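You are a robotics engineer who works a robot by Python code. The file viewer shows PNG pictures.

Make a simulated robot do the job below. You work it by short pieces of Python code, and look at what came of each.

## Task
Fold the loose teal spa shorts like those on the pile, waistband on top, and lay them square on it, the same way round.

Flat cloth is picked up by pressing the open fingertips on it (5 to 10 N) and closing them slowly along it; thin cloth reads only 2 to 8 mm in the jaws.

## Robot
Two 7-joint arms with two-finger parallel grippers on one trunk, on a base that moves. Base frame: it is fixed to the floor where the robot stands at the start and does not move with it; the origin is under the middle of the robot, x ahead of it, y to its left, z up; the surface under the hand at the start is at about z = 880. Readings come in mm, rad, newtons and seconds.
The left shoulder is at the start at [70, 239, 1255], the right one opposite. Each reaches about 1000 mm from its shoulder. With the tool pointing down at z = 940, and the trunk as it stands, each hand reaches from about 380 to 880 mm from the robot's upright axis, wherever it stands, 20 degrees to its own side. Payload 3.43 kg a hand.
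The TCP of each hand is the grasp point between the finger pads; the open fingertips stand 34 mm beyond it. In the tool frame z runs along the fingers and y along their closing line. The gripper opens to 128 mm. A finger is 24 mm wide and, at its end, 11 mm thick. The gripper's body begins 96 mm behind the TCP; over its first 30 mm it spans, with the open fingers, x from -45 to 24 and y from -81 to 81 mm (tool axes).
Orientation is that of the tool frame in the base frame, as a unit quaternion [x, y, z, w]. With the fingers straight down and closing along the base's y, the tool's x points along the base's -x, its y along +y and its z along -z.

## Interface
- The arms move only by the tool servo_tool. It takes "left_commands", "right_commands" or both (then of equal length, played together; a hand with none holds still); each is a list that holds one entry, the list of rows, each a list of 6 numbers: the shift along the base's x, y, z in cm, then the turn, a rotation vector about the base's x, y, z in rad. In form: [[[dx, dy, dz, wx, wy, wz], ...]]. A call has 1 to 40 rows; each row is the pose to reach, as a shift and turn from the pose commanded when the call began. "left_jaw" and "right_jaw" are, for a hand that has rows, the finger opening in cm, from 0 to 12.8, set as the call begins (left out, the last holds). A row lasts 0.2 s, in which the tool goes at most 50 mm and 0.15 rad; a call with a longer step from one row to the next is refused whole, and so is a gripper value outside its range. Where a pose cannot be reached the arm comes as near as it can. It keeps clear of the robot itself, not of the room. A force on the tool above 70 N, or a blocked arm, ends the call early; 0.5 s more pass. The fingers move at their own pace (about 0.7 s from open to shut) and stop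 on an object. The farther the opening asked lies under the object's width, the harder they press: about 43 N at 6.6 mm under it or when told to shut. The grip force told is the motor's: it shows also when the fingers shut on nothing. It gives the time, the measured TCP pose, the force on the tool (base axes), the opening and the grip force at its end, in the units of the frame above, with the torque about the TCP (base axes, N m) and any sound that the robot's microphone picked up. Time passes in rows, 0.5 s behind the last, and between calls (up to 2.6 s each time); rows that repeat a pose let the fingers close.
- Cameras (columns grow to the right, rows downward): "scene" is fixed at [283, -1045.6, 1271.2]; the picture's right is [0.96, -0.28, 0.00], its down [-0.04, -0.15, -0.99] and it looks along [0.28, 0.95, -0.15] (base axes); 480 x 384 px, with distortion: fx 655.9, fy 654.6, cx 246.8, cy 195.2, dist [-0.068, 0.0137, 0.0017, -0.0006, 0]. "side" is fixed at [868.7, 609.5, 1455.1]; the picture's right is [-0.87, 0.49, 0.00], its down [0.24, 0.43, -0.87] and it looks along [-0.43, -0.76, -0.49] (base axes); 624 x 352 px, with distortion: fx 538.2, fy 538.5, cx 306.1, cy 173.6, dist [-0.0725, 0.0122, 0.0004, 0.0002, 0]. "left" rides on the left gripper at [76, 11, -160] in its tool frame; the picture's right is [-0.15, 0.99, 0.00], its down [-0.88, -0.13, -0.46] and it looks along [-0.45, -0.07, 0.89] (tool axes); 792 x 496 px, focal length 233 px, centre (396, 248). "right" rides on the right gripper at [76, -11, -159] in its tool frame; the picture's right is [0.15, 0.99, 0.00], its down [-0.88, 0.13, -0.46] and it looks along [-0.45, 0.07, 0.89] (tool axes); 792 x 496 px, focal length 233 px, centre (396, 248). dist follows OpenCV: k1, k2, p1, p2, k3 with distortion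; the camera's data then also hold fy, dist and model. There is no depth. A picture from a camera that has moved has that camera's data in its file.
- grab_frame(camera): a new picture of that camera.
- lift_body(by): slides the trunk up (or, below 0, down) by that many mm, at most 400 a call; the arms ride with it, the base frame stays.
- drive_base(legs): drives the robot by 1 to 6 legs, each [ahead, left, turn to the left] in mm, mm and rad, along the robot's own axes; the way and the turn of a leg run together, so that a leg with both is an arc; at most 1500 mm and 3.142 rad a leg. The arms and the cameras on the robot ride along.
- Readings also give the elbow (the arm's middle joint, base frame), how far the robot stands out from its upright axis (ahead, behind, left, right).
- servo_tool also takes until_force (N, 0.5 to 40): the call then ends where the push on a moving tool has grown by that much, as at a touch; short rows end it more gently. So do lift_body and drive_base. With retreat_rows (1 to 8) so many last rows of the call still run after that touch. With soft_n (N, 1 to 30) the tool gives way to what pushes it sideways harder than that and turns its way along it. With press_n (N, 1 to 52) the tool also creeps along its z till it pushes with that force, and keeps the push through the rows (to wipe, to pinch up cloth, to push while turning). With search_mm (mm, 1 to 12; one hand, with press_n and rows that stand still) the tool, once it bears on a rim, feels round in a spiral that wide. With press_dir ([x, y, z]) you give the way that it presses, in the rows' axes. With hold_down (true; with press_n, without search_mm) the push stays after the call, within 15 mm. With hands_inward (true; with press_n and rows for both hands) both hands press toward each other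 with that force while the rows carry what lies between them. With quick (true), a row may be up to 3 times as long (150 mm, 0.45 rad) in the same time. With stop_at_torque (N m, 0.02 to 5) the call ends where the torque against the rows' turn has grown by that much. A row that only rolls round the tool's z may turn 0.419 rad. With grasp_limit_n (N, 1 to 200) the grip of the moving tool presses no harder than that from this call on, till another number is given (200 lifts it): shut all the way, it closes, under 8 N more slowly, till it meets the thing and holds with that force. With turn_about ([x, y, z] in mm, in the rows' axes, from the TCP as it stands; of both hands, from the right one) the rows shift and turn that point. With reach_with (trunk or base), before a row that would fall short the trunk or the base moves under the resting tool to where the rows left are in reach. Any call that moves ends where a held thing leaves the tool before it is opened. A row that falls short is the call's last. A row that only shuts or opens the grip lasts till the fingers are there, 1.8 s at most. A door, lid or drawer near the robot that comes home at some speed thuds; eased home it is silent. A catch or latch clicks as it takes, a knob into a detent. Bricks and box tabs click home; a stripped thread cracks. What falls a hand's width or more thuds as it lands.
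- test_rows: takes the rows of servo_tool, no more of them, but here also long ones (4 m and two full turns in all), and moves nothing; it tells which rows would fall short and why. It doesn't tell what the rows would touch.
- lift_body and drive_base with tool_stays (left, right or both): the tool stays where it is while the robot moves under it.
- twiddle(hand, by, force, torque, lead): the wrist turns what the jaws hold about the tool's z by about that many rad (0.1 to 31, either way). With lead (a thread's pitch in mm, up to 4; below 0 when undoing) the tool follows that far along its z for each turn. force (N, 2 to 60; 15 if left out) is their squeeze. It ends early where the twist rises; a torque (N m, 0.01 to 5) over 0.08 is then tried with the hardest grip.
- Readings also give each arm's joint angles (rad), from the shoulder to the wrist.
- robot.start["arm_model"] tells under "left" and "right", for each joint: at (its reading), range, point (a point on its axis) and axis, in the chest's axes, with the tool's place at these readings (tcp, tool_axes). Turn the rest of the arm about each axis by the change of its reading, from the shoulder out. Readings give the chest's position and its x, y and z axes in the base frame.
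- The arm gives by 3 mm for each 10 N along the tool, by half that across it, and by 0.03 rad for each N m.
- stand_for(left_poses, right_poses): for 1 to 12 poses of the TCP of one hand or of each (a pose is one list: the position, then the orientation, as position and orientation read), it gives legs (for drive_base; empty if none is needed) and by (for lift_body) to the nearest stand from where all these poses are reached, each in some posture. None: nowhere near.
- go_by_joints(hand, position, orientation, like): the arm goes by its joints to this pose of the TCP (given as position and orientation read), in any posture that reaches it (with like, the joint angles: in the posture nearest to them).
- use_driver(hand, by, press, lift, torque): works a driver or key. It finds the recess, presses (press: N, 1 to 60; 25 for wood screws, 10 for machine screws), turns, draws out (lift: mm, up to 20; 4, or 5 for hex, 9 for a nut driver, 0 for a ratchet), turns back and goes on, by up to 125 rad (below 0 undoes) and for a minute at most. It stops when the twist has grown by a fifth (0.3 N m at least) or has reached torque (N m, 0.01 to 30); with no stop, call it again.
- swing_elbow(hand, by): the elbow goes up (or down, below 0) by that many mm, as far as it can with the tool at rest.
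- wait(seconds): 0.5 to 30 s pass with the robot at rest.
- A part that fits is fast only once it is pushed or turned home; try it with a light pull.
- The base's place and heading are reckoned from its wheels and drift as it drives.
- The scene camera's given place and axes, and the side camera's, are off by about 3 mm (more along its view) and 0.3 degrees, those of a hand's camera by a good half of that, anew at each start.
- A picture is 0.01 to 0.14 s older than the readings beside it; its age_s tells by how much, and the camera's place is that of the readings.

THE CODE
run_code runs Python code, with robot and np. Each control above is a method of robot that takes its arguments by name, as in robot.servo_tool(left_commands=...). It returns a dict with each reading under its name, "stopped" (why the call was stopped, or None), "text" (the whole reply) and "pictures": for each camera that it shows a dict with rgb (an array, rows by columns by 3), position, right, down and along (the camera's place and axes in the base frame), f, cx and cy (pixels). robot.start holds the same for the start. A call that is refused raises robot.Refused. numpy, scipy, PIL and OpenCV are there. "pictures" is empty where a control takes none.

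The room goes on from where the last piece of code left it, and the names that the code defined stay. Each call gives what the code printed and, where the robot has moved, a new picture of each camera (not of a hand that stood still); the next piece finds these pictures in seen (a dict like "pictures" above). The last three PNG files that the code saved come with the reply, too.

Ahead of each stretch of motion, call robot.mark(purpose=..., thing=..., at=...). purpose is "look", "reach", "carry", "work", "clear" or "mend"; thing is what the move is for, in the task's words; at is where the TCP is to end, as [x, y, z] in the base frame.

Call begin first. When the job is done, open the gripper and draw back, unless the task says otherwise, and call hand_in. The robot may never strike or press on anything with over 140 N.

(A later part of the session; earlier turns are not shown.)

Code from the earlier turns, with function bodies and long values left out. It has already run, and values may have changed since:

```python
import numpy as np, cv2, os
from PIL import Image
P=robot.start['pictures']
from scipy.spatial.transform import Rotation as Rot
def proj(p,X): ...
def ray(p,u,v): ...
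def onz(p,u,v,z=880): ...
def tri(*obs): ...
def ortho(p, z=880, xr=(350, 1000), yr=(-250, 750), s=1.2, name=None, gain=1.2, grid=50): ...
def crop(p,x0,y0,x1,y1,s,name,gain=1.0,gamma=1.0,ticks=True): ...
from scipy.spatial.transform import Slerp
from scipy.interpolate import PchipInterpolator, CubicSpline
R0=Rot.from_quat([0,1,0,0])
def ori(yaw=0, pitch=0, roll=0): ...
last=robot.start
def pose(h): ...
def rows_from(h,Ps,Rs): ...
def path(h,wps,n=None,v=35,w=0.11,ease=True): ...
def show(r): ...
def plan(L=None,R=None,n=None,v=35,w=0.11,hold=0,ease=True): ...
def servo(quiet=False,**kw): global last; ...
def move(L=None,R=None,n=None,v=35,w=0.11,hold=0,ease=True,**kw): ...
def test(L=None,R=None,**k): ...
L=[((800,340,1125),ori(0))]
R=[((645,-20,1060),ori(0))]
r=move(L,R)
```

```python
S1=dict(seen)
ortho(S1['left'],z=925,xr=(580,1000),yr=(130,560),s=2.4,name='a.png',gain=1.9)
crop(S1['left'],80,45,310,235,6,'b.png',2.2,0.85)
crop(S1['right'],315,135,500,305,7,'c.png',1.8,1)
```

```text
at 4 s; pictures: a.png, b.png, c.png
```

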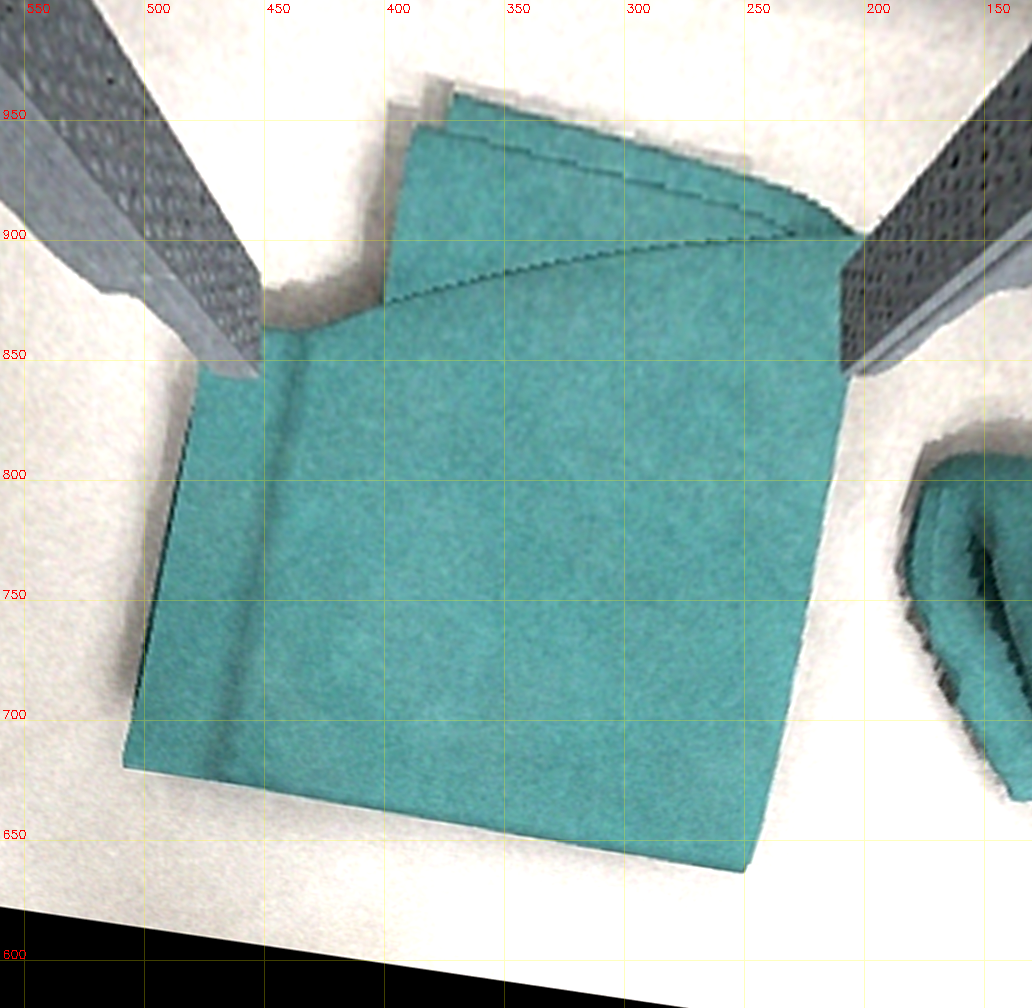

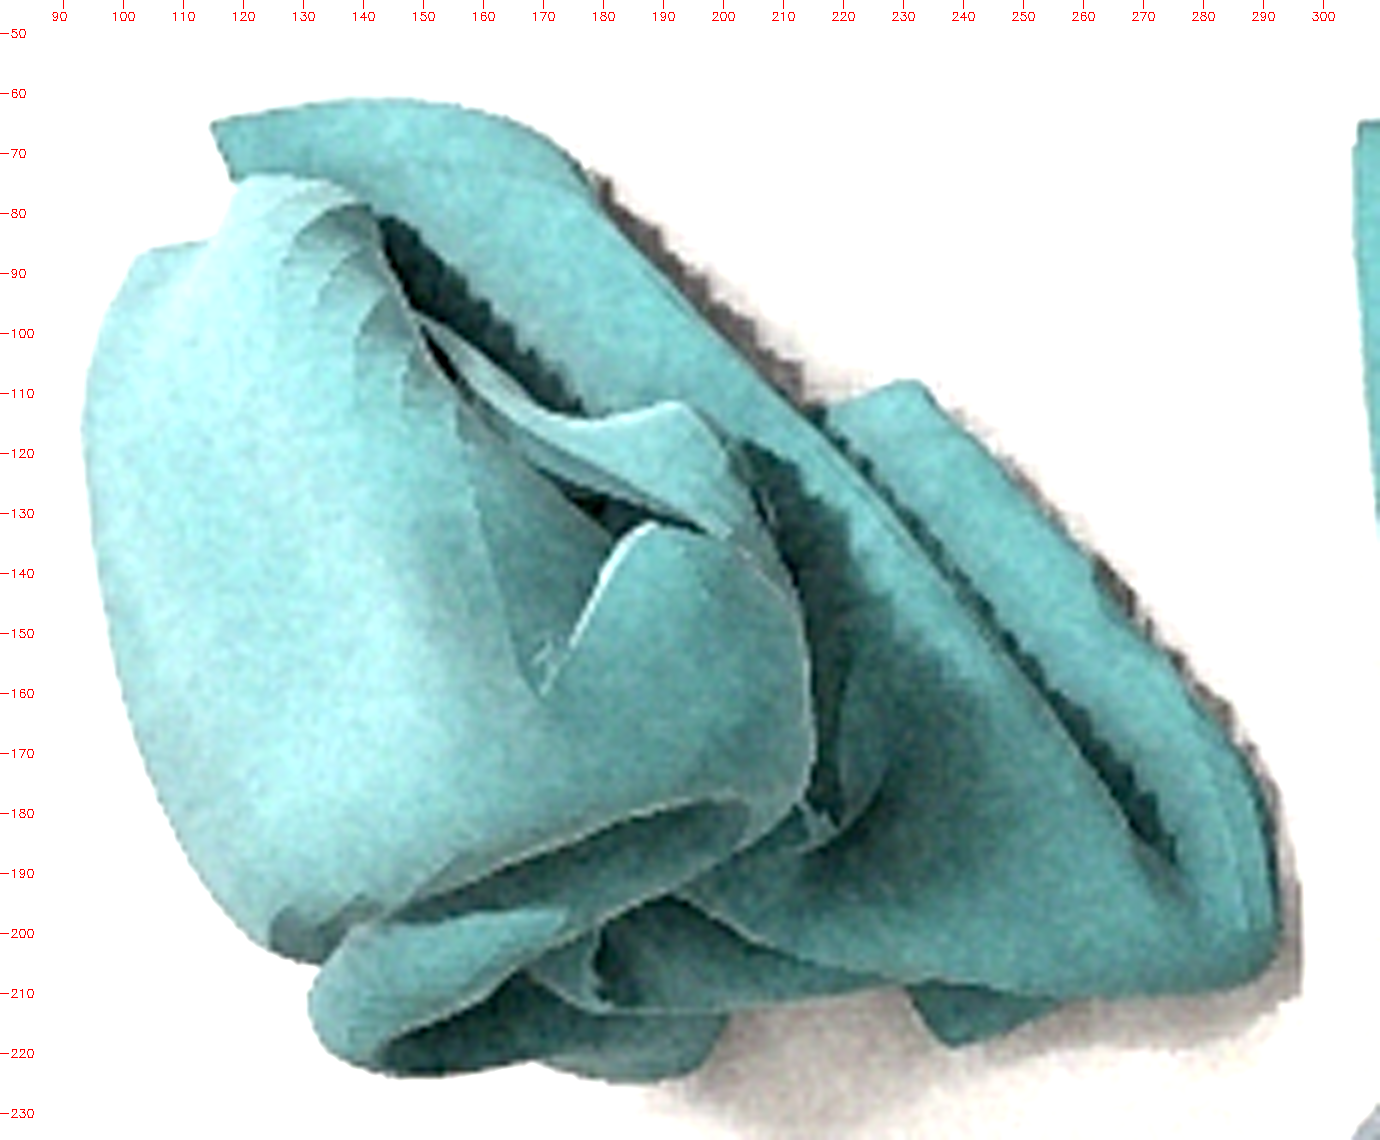

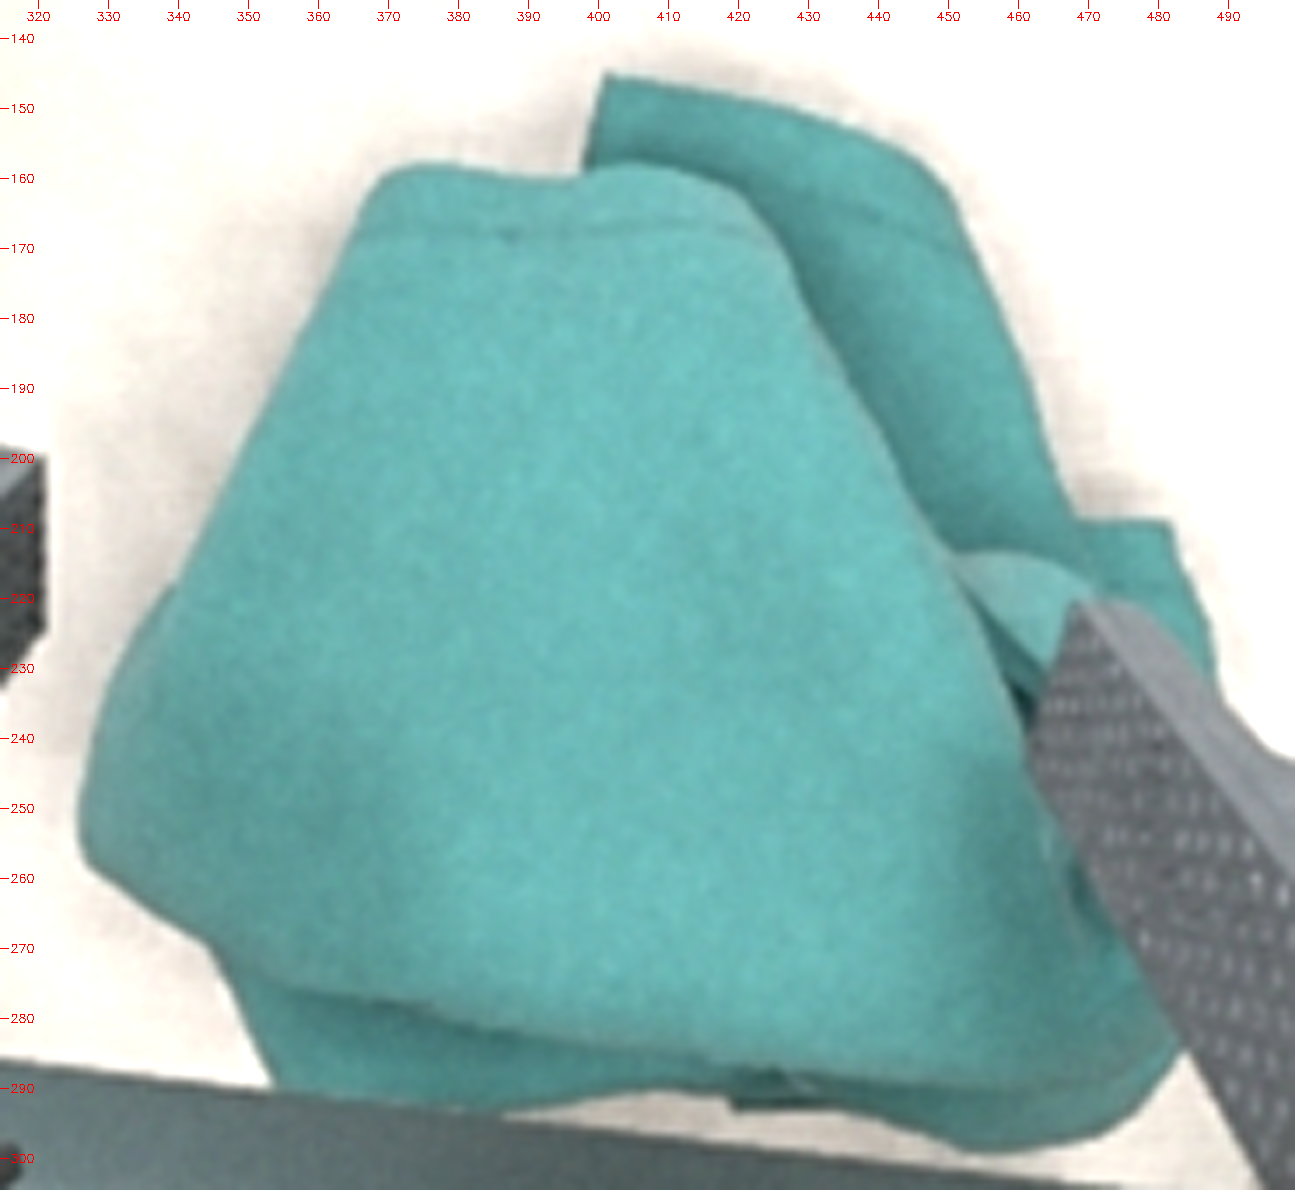

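```python
def enh(im,lo=None,hi=None):
    g=im.astype(np.float32); m=(g[...,1]>g[...,0]*1.25)
    y=g[...,1]+g[...,2]; y=cv2.GaussianBlur(y,(0,0),1.5)
    lo=np.percentile(y[m],3) if lo is None else lo; hi=np.percentile(y[m],99.5) if hi is None else hi
    o=np.clip((y-lo)/(hi-lo),0,1)*255
    o=np.dstack([o]*3); o[~m]=g[~m]*np.array([1,0.8,0.7])
    return o.astype(np.uint8)
a=ortho(S1['right'],z=888,xr=(560,860),yr=(-130,200),s=3,gain=1.3,grid=0)
b=ortho(S1['left'],z=888,xr=(560,860),yr=(-130,200),s=3,gain=1.3,grid=0)
c=ortho(S1['left'],z=925,xr=(620,980),yr=(190,520),s=3,gain=1.3,grid=0)
Image.fromarray(enh(a)).save('a.png');Image.fromarray(enh(b)).save('b.png');Image.fromarray(enh(c)).save('c.png')
print(tri((S1['left'],114.5,65),(S1['right'],401,145)),tri((S1['left'],232,108),(S1['right'],481.5,209)))
```

```text
(array([587. , -22.7, 885.5]), [1.9, 1.9]) (array([657.5, 111.6, 879.4]), [2.3, 2.3])
at 4 s; pictures: a.png, b.png, c.png
```

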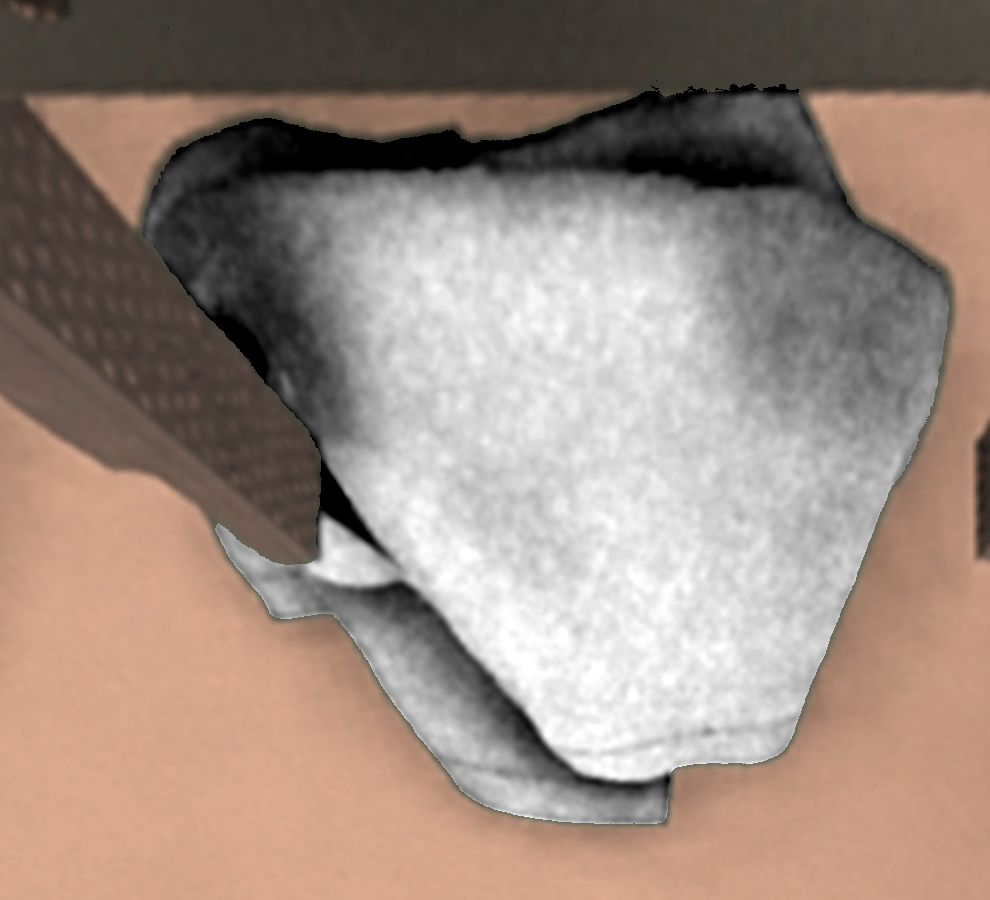

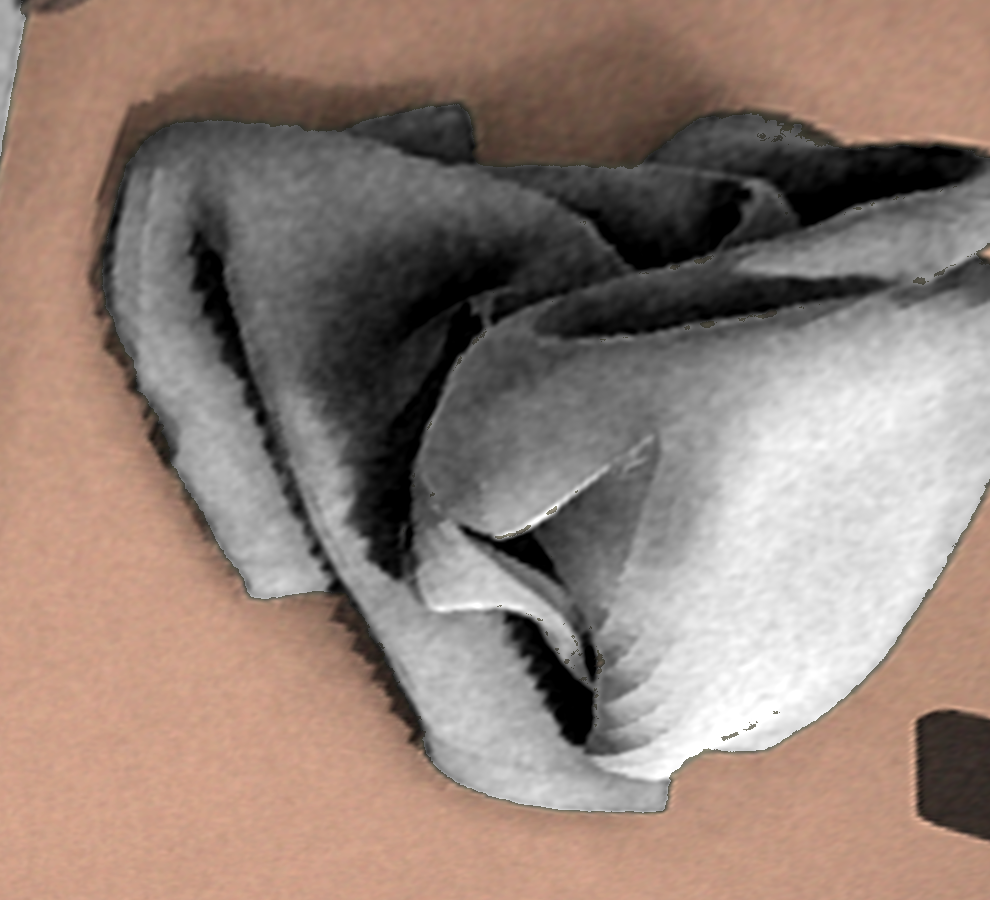

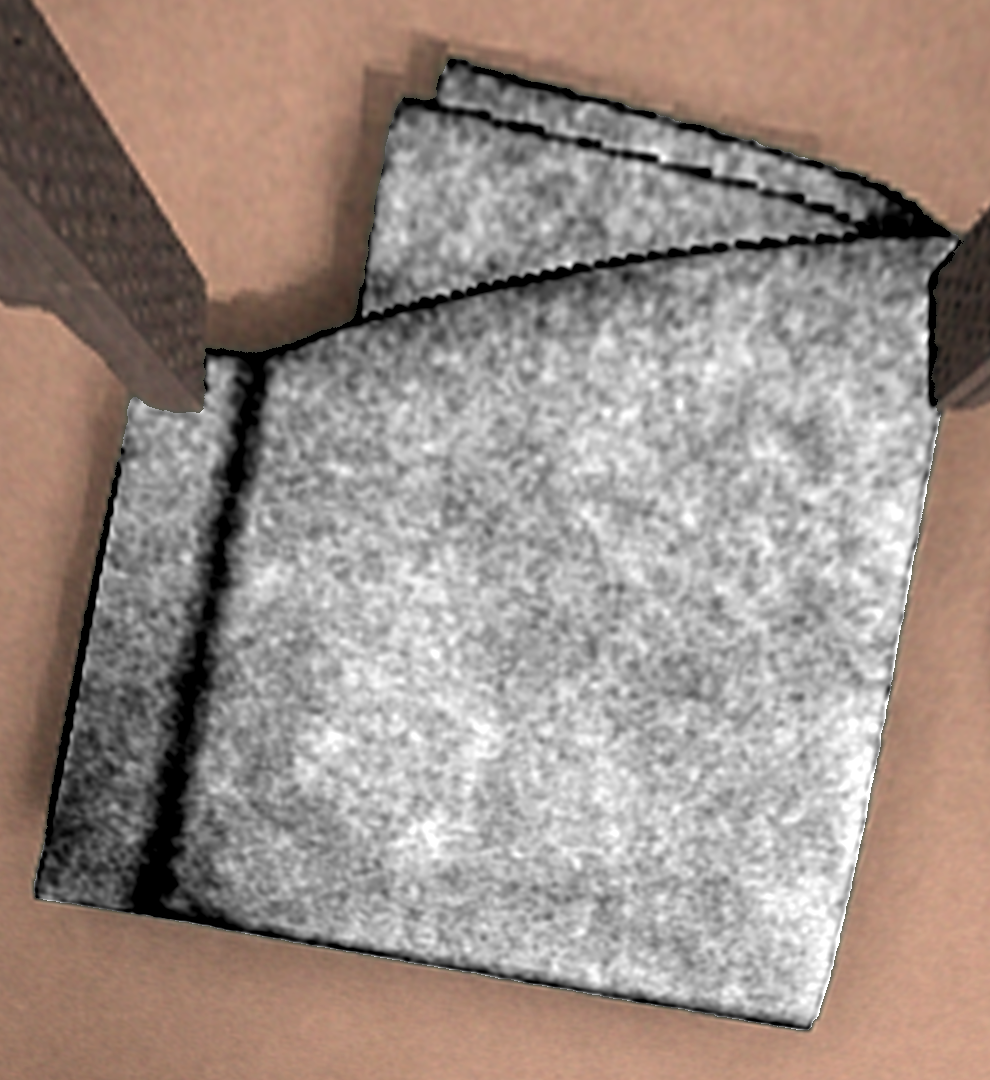

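```python
def grab(cam,n=8):
    acc=None
    for i in range(n):
        g=robot.grab_frame(camera=cam); p=g['pictures'][cam]
        acc=p['rgb'].astype(np.float32) if acc is None else acc+p['rgb']
    q=dict(p); q['rgb']=acc/n
    return q
GL=grab('left',16); GR=grab('right',16)
print(np.std(GL['rgb']-S1['left']['rgb']),np.std(GR['rgb']-S1['right']['rgb']))
def cropc(p,x0,y0,x1,y1,s,name,lo=1,hi=99.7):
    im=p['rgb'][y0:y1,x0:x1].astype(np.float32); m=im[...,1]>im[...,0]*1.25
    y=im[...,1]+im[...,2]; a,b=np.percentile(y[m],[lo,hi])
    o=np.dstack([np.clip((y-a)/(b-a),0,1)*255]*3); o[~m]=(200,150,130)
    q=dict(p); q['rgb']=np.zeros_like(p['rgb'],dtype=np.float32); q['rgb'][y0:y1,x0:x1]=o
    return crop(q,x0,y0,x1,y1,s,name)
cropc(GL,195,95,305,230,8,'a.png',12);cropc(GL,85,50,230,230,6,'b.png');cropc(GR,390,135,500,245,9,'c.png',5)
```

```text
3.185939 1.3213427
at 4 s; pictures: a.png, b.png, c.png
```

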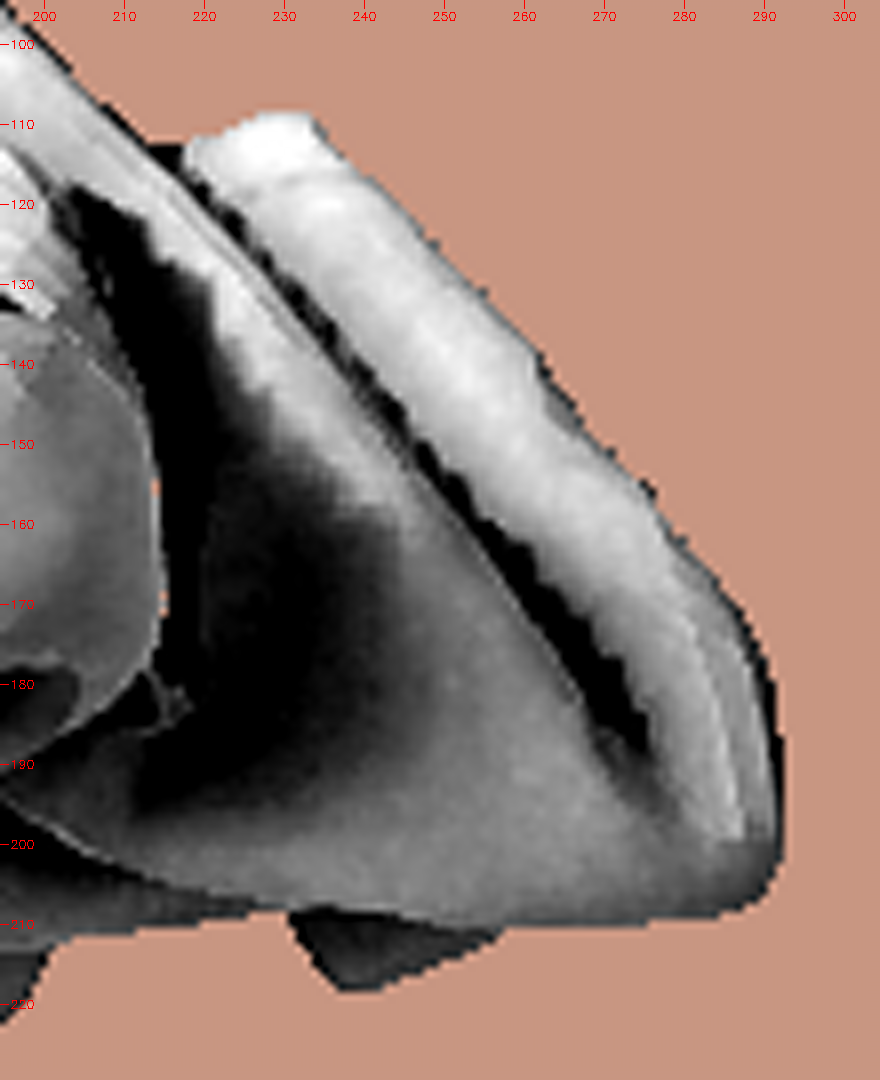

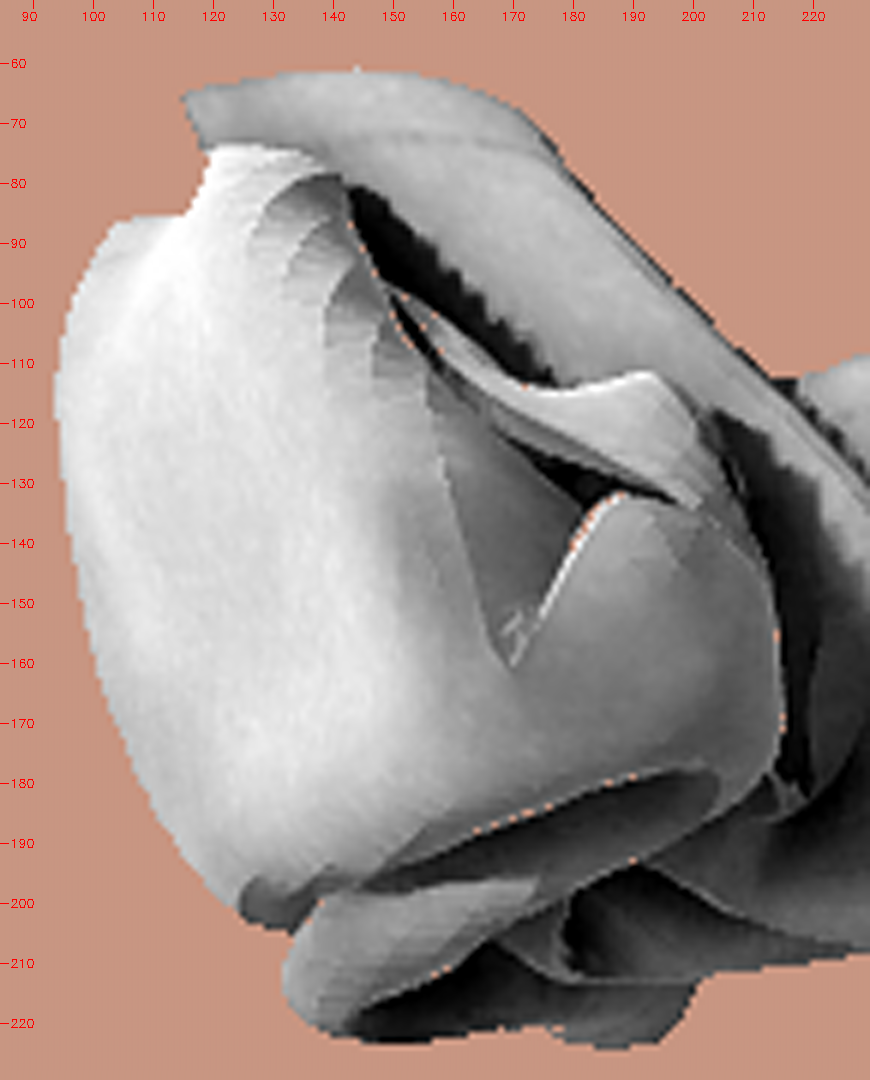

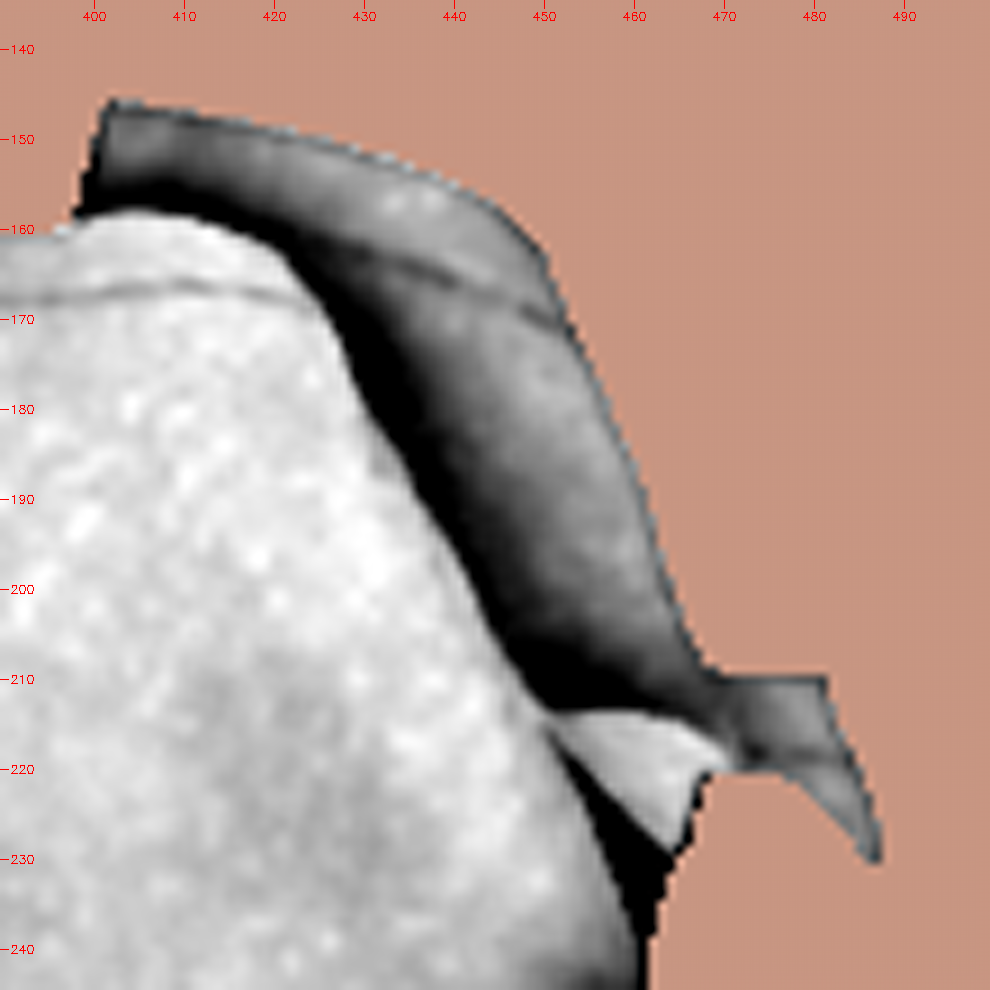

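```python
def epi(p1,u,v,p2,zs=(880,900,920,940,960,980,1000)):
    return [(z,np.round(proj(p2,onz(p1,u,v,z)),0).tolist()) for z in zs]
for uv in [(193,112),(150,97),(140,78),(122,74),(104,87),(197,133),(170,160),(186,131),(238,219)]:
    print(uv); print('  side',epi(GL,*uv,P['side'])); print('  right',epi(GL,*uv,GR)); print('  left0',epi(GL,*uv,P['left']))
GS=grab('scene',16)
crop(GS,235,235,345,345,9,'a.png',2.0)
cropc(GR,315,135,500,305,6,'b.png',10)
```

```text
(193, 112)
  side [(880, [247.0, 317.0]), (900, [248.0, 314.0]), (920, [250.0, 311.0]), (940, [251.0, 307.0]), (960, [253.0, 304.0]), (980, [254.0, 300.0]), (1000, [256.0, 296.0])]
  right [(880, [441.0, 204.0]), (900, [453.0, 211.0]), (920, [466.0, 220.0]), (940, [481.0, 229.0]), (960, [497.0, 240.0]), (980, [515.0, 251.0]), (1000, [535.0, 264.0])]
  left0 [(880, [288.0, 252.0]), (900, [292.0, 257.0]), (920, [296.0, 262.0]), (940, [300.0, 268.0]), (960, [304.0, 275.0]), (980, [309.0, 282.0]), (1000, [314.0, 289.0])]
(150, 97)
  side [(880, [249.0, 290.0]), (900, [251.0, 288.0]), (920, [252.0, 285.0]), (940, [253.0, 283.0]), (960, [255.0, 280.0]), (980, [256.0, 277.0]), (1000, [258.0, 274.0])]
  right [(880, [410.0, 180.0]), (900, [422.0, 188.0]), (920, [436.0, 197.0]), (940, [452.0, 207.0]), (960, [469.0, 218.0]), (980, [488.0, 230.0]), (1000, [509.0, 244.0])]
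  left0 [(880, [260.0, 244.0]), (900, [264.0, 249.0]), (920, [268.0, 255.0]), (940, [272.0, 261.0]), (960, [277.0, 267.0]), (980, [283.0, 275.0]), (1000, [289.0, 282.0])]
(140, 78)
  side [(880, [263.0, 285.0]), (900, [264.0, 283.0]), (920, [264.0, 281.0]), (940, [265.0, 279.0]), (960, [267.0, 276.0]), (980, [268.0, 273.0]), (1000, [269.0, 270.0])]
  right [(880, [412.0, 163.0]), (900, [426.0, 172.0]), (920, [440.0, 181.0]), (940, [456.0, 191.0]), (960, [473.0, 203.0]), (980, [493.0, 215.0]), (1000, [515.0, 230.0])]
  left0 [(880, [255.0, 234.0]), (900, [259.0, 239.0]), (920, [264.0, 245.0]), (940, [268.0, 252.0]), (960, [274.0, 259.0]), (980, [279.0, 266.0]), (1000, [285.0, 274.0])]
(122, 74)
  side [(880, [261.0, 276.0]), (900, [262.0, 274.0]), (920, [263.0, 272.0]), (940, [264.0, 270.0]), (960, [265.0, 267.0]), (980, [266.0, 265.0]), (1000, [268.0, 262.0])]
  right [(880, [397.0, 154.0]), (900, [411.0, 163.0]), (920, [425.0, 173.0]), (940, [442.0, 183.0]), (960, [460.0, 195.0]), (980, [479.0, 208.0]), (1000, [502.0, 222.0])]
  left0 [(880, [243.0, 232.0]), (900, [247.0, 237.0]), (920, [252.0, 243.0]), (940, [257.0, 250.0]), (960, [262.0, 257.0]), (980, [268.0, 264.0]), (1000, [275.0, 272.0])]
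(104, 87)
  side [(880, [246.0, 265.0]), (900, [248.0, 264.0]), (920, [249.0, 262.0]), (940, [250.0, 260.0]), (960, [252.0, 258.0]), (980, [253.0, 256.0]), (1000, [255.0, 254.0])]
  right [(880, [370.0, 158.0]), (900, [383.0, 167.0]), (920, [398.0, 176.0]), (940, [414.0, 187.0]), (960, [432.0, 198.0]), (980, [453.0, 211.0]), (1000, [475.0, 226.0])]
  left0 [(880, [229.0, 238.0]), (900, [233.0, 244.0]), (920, [238.0, 250.0]), (940, [243.0, 256.0]), (960, [249.0, 263.0]), (980, [255.0, 270.0]), (1000, [261.0, 278.0])]
(197, 133)
  side [(880, [228.0, 319.0]), (900, [229.0, 316.0]), (920, [231.0, 313.0]), (940, [233.0, 310.0]), (960, [235.0, 306.0]), (980, [237.0, 302.0]), (1000, [240.0, 298.0])]
  right [(880, [431.0, 220.0]), (900, [443.0, 227.0]), (920, [456.0, 236.0]), (940, [470.0, 244.0]), (960, [486.0, 254.0]), (980, [503.0, 265.0]), (1000, [522.0, 278.0])]
  left0 [(880, [289.0, 263.0]), (900, [292.0, 268.0]), (920, [296.0, 273.0]), (940, [300.0, 279.0]), (960, [304.0, 285.0]), (980, [309.0, 291.0]), (1000, [314.0, 299.0])]
(170, 160)
  side [(880, [193.0, 300.0]), (900, [196.0, 297.0]), (920, [198.0, 295.0]), (940, [201.0, 292.0]), (960, [204.0, 289.0]), (980, [207.0, 286.0]), (1000, [210.0, 282.0])]
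  right [(880, [387.0, 233.0]), (900, [398.0, 240.0]), (920, [411.0, 247.0]), (940, [425.0, 256.0]), (960, [441.0, 266.0]), (980, [458.0, 276.0]), (1000, [477.0, 288.0])]
  left0 [(880, [266.0, 279.0]), (900, [270.0, 283.0]), (920, [273.0, 288.0]), (940, [278.0, 293.0]), (960, [282.0, 298.0]), (980, [287.0, 304.0]), (1000, [292.0, 311.0])]
(186, 131)
  side [(880, [227.0, 312.0]), (900, [229.0, 309.0]), (920, [230.0, 306.0]), (940, [232.0, 303.0]), (960, [234.0, 299.0]), (980, [237.0, 296.0]), (1000, [239.0, 292.0])]
  right [(880, [422.0, 216.0]), (900, [434.0, 223.0]), (920, [447.0, 231.0]), (940, [461.0, 240.0]), (960, [477.0, 250.0]), (980, [495.0, 261.0]), (1000, [514.0, 274.0])]
  left0 [(880, [281.0, 262.0]), (900, [285.0, 267.0]), (920, [288.0, 272.0]), (940, [292.0, 278.0]), (960, [297.0, 284.0]), (980, [302.0, 290.0]), (1000, [307.0, 298.0])]
(238, 219)
  side [(880, [131.0, 355.0]), (900, [135.0, 351.0]), (920, [139.0, 347.0]), (940, [144.0, 342.0]), (960, [148.0, 337.0]), (980, [153.0, 332.0]), (1000, [159.0, 327.0])]
  right [(880, [414.0, 294.0]), (900, [424.0, 300.0]), (920, [435.0, 306.0]), (940, [447.0, 314.0]), (960, [461.0, 322.0]), (980, [476.0, 331.0]), (1000, [492.0, 341.0])]
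  left0 [(880, [309.0, 313.0]), (900, [312.0, 317.0]), (920, [315.0, 321.0]), (940, [318.0, 325.0]), (960, [322.0, 330.0]), (980, [325.0, 335.0]), (1000, [330.0, 340.0])]
at 4 s; pictures: a.png, b.png
```

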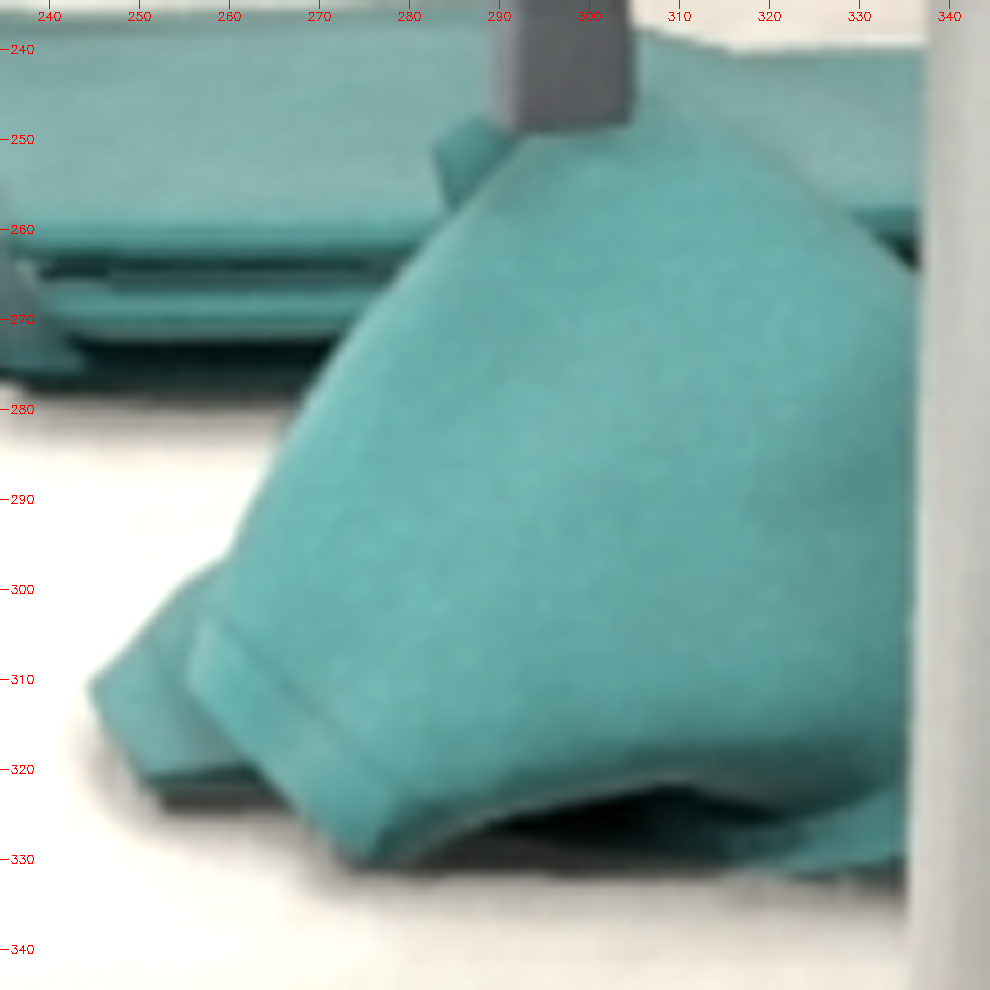

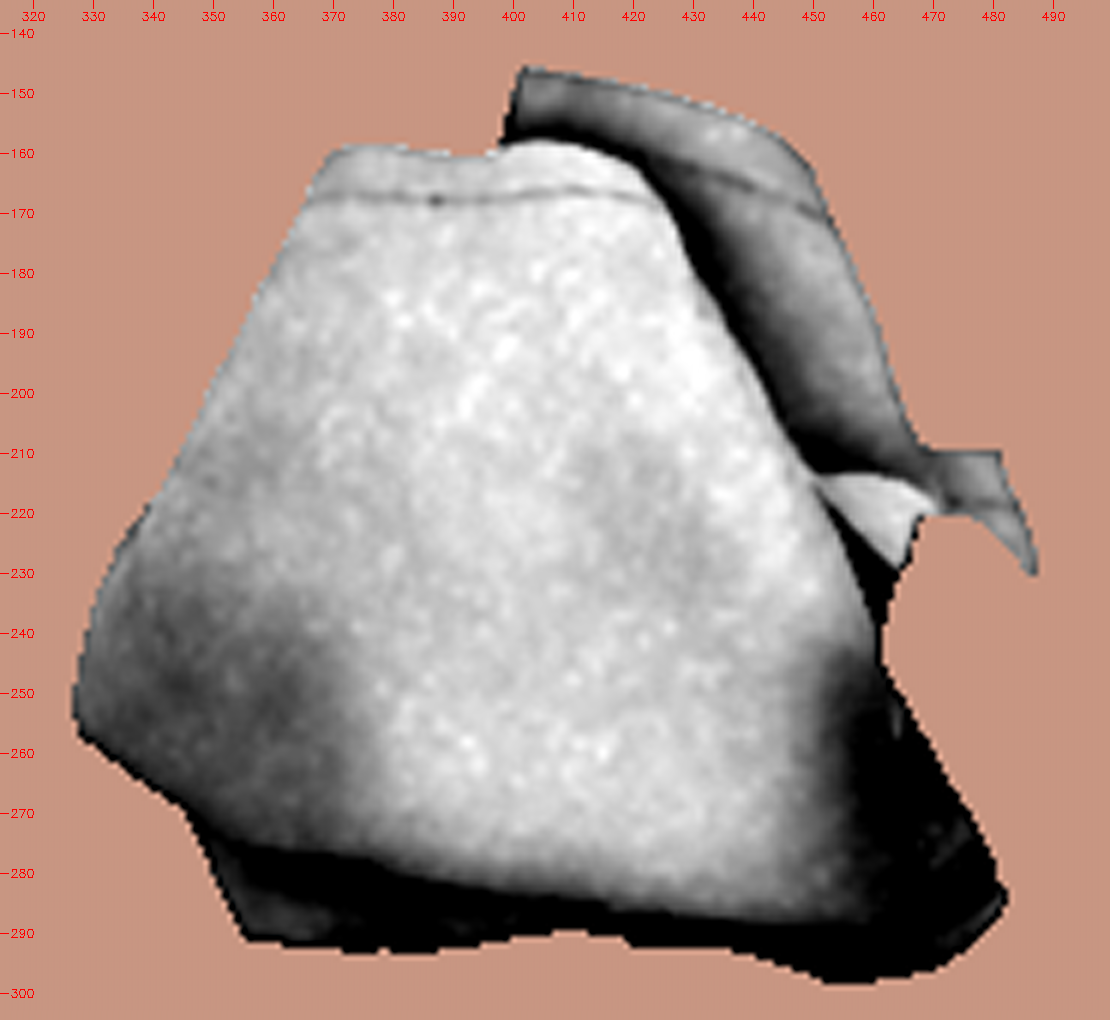

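```python
GL=grab('left',40)
cropc(GL,222,200,268,228,24,'a.png',2,90)
cropc(GL,125,190,215,232,14,'b.png',2,90)
print(onz(GL,237,219,884),onz(GL,231,210,884),onz(GL,258,211,884))
```

```text
[826.29242666  41.78538012 884.        ] [808.61032344  38.81731311 884.        ] [817.36219251  86.15725621 884.        ]
at 4 s; pictures: a.png, b.png
```

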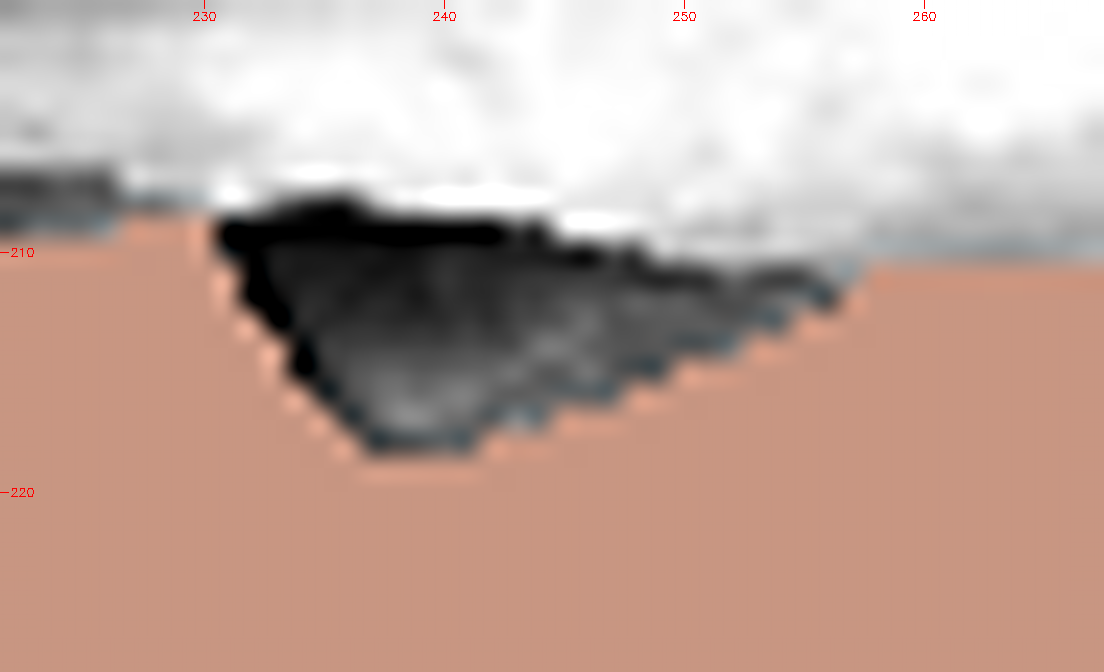

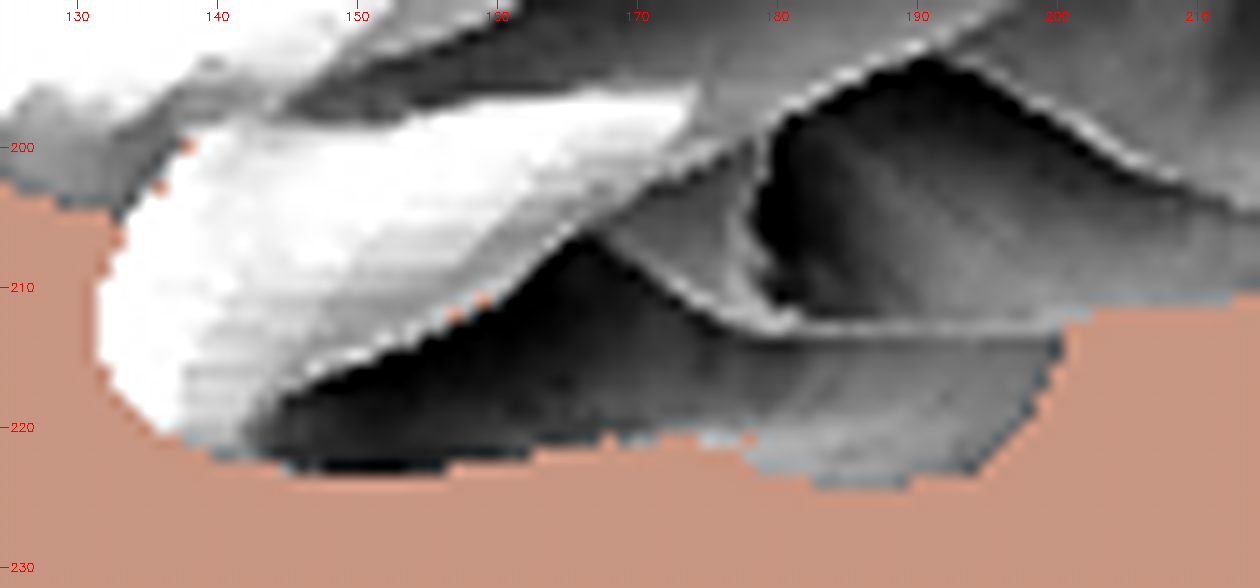

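```python
robot.mark(purpose="reach",thing="loose teal spa shorts",at=[668,-3,962])
r=move(L=[((700,340,1130),ori(0))],R=[((664,-5,1020),ori(0)),((668,-3,962),ori(0))],v=25,right_jaw=11.0)
r=servo(right_commands=[[[0]*6]*4],right_jaw=0)
```

```text
t 5.2 stopped None
left [699.4, 340.2, 1129.5] [-0.002, 1.0, 0.001, 0.003] F [-0.4, 0.0, 0.1] w 128.0 0.1 elbow [399.0, 504.0, 1333.0] q [1.813, 0.74, -1.681, 1.354, -1.415, 1.656, -2.527]
right [668.5, -3.2, 961.8] [0.0, 1.0, 0.002, 0.002] F [0.6, 0.7, 0.9] w 110.0 0.0 elbow [496.0, -293.0, 1265.0] q [1.609, 0.199, -1.789, 1.358, -1.494, 1.367, -1.993]
t 9.1 stopped None
left [699.6, 340.2, 1129.4] [-0.002, 1.0, 0.0, 0.002] F [-0.4, -0.1, 0.2] w 128.0 0.0 elbow [400.0, 504.0, 1333.0] q [1.813, 0.738, -1.679, 1.351, -1.414, 1.658, -2.529]
right [668.0, -3.3, 961.9] [0.001, 1.0, 0.0, 0.001] F [0.1, 0.3, 0.1] w 3.6 43.1 elbow [496.0, -293.0, 1265.0] q [1.609, 0.199, -1.789, 1.358, -1.494, 1.37, -1.991]
at 9 s; pictures: scene, right, left, side
```

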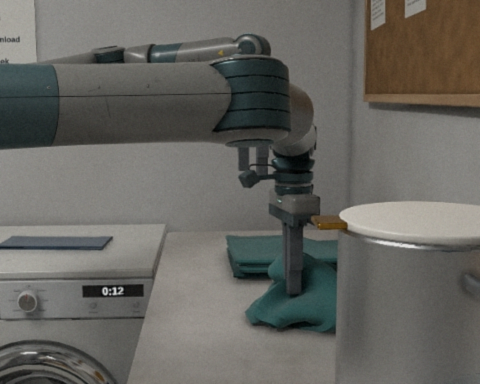

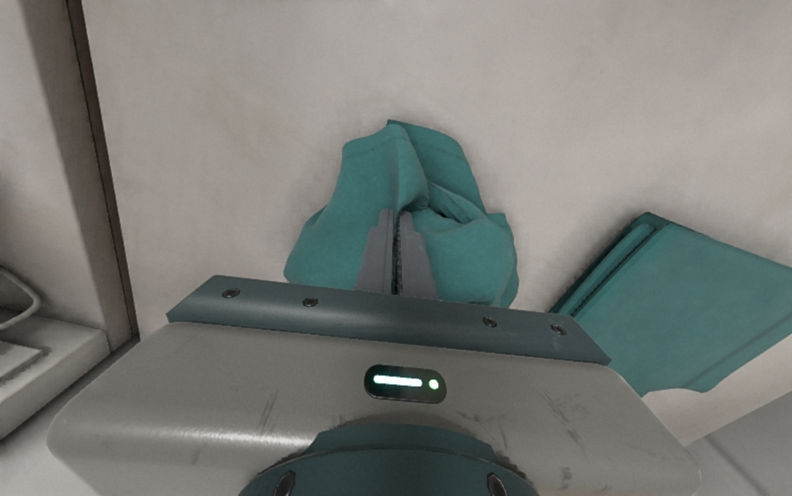

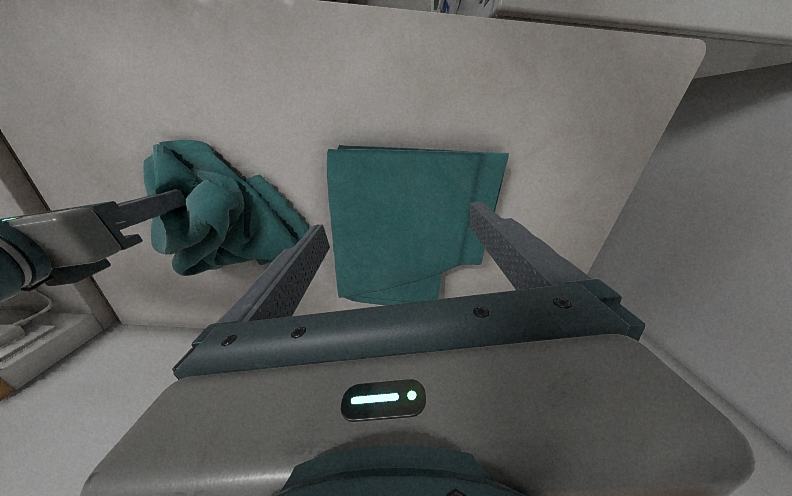

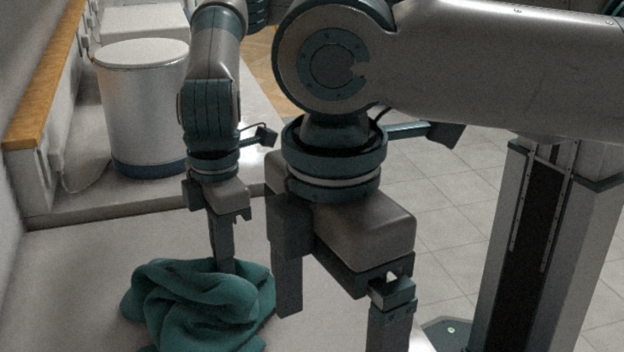

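```python
L=[((540,340,1130),ori(0,0,-30))]
R=[((650,-10,1150),ori(0,8)),((620,-20,1420),ori(0,40))]
t=test(L,R)
if 'every row' in t['text']:
    robot.mark(purpose="work",thing="loose teal spa shorts",at=[620,-20,1420])
    r=move(L,R,hold=2)
```

```text
every row is in reach
t 13.2 stopped None
left [540.0, 339.3, 1129.8] [0.002, 0.967, -0.256, 0.0] F [-0.1, 1.0, -0.5] w 128.0 0.0 elbow [251.0, 628.0, 1278.0] q [1.689, 1.208, -1.494, 1.847, -1.072, 1.419, -2.496]
right [620.1, -19.5, 1420.1] [-0.001, 0.939, -0.002, 0.344] F [1.7, 0.3, -0.5] w 3.6 43.1 elbow [381.0, -342.0, 1533.0] q [2.302, 0.318, -1.576, 1.665, -1.546, 1.573, -1.798]
at 14 s; pictures: scene, right, left, side
```

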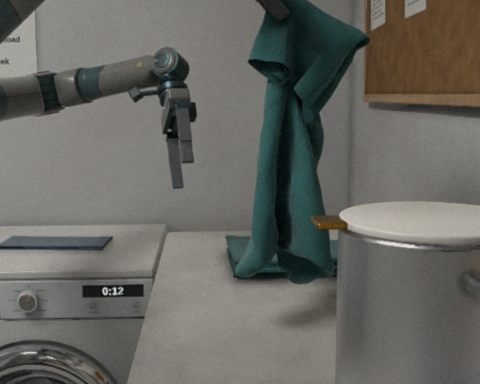

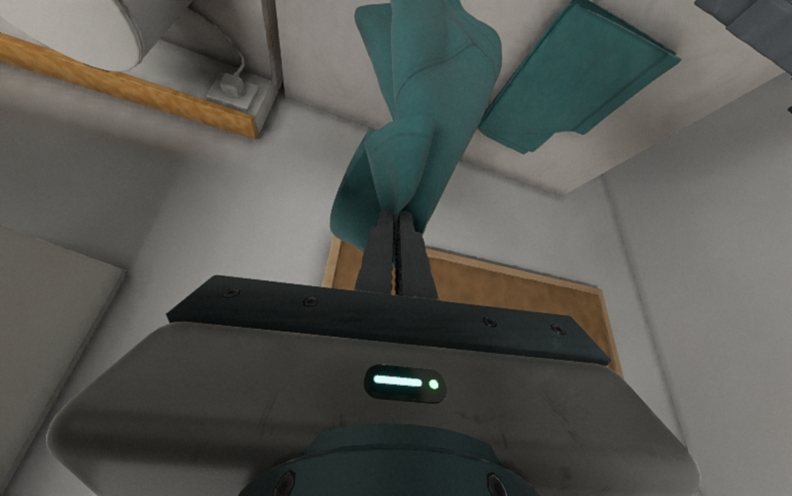

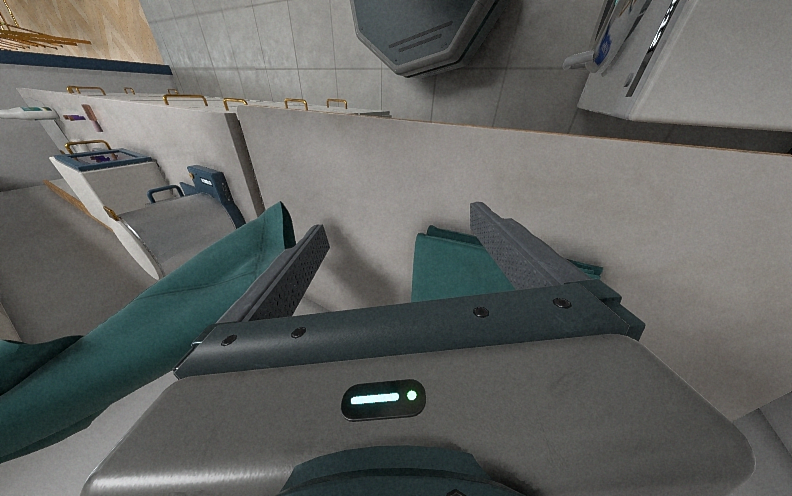

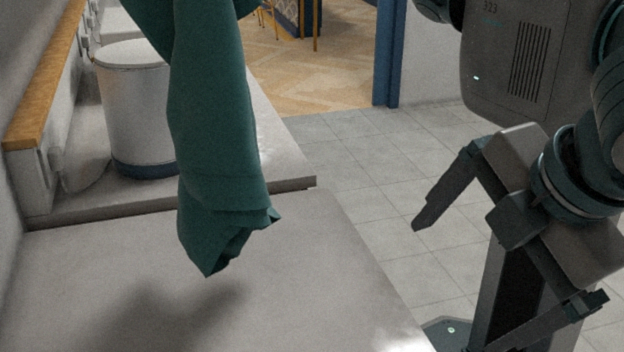

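```python
G={c:grab(c,12) for c in('scene','side','left','right')}
crop(G['scene'],215,0,385,300,4,'a.png',2.4,0.9)
crop(G['side'],110,0,300,290,4,'b.png',3.0,0.9)
a=crop(G['left'],0,190,320,470,3,None,2.4,0.9);b=crop(G['right'],320,0,520,280,3,None,2.4,0.9)
Image.fromarray(np.hstack([a,b])).save('c.png')
```

```text
at 25 s; pictures: a.png, b.png, c.png
```

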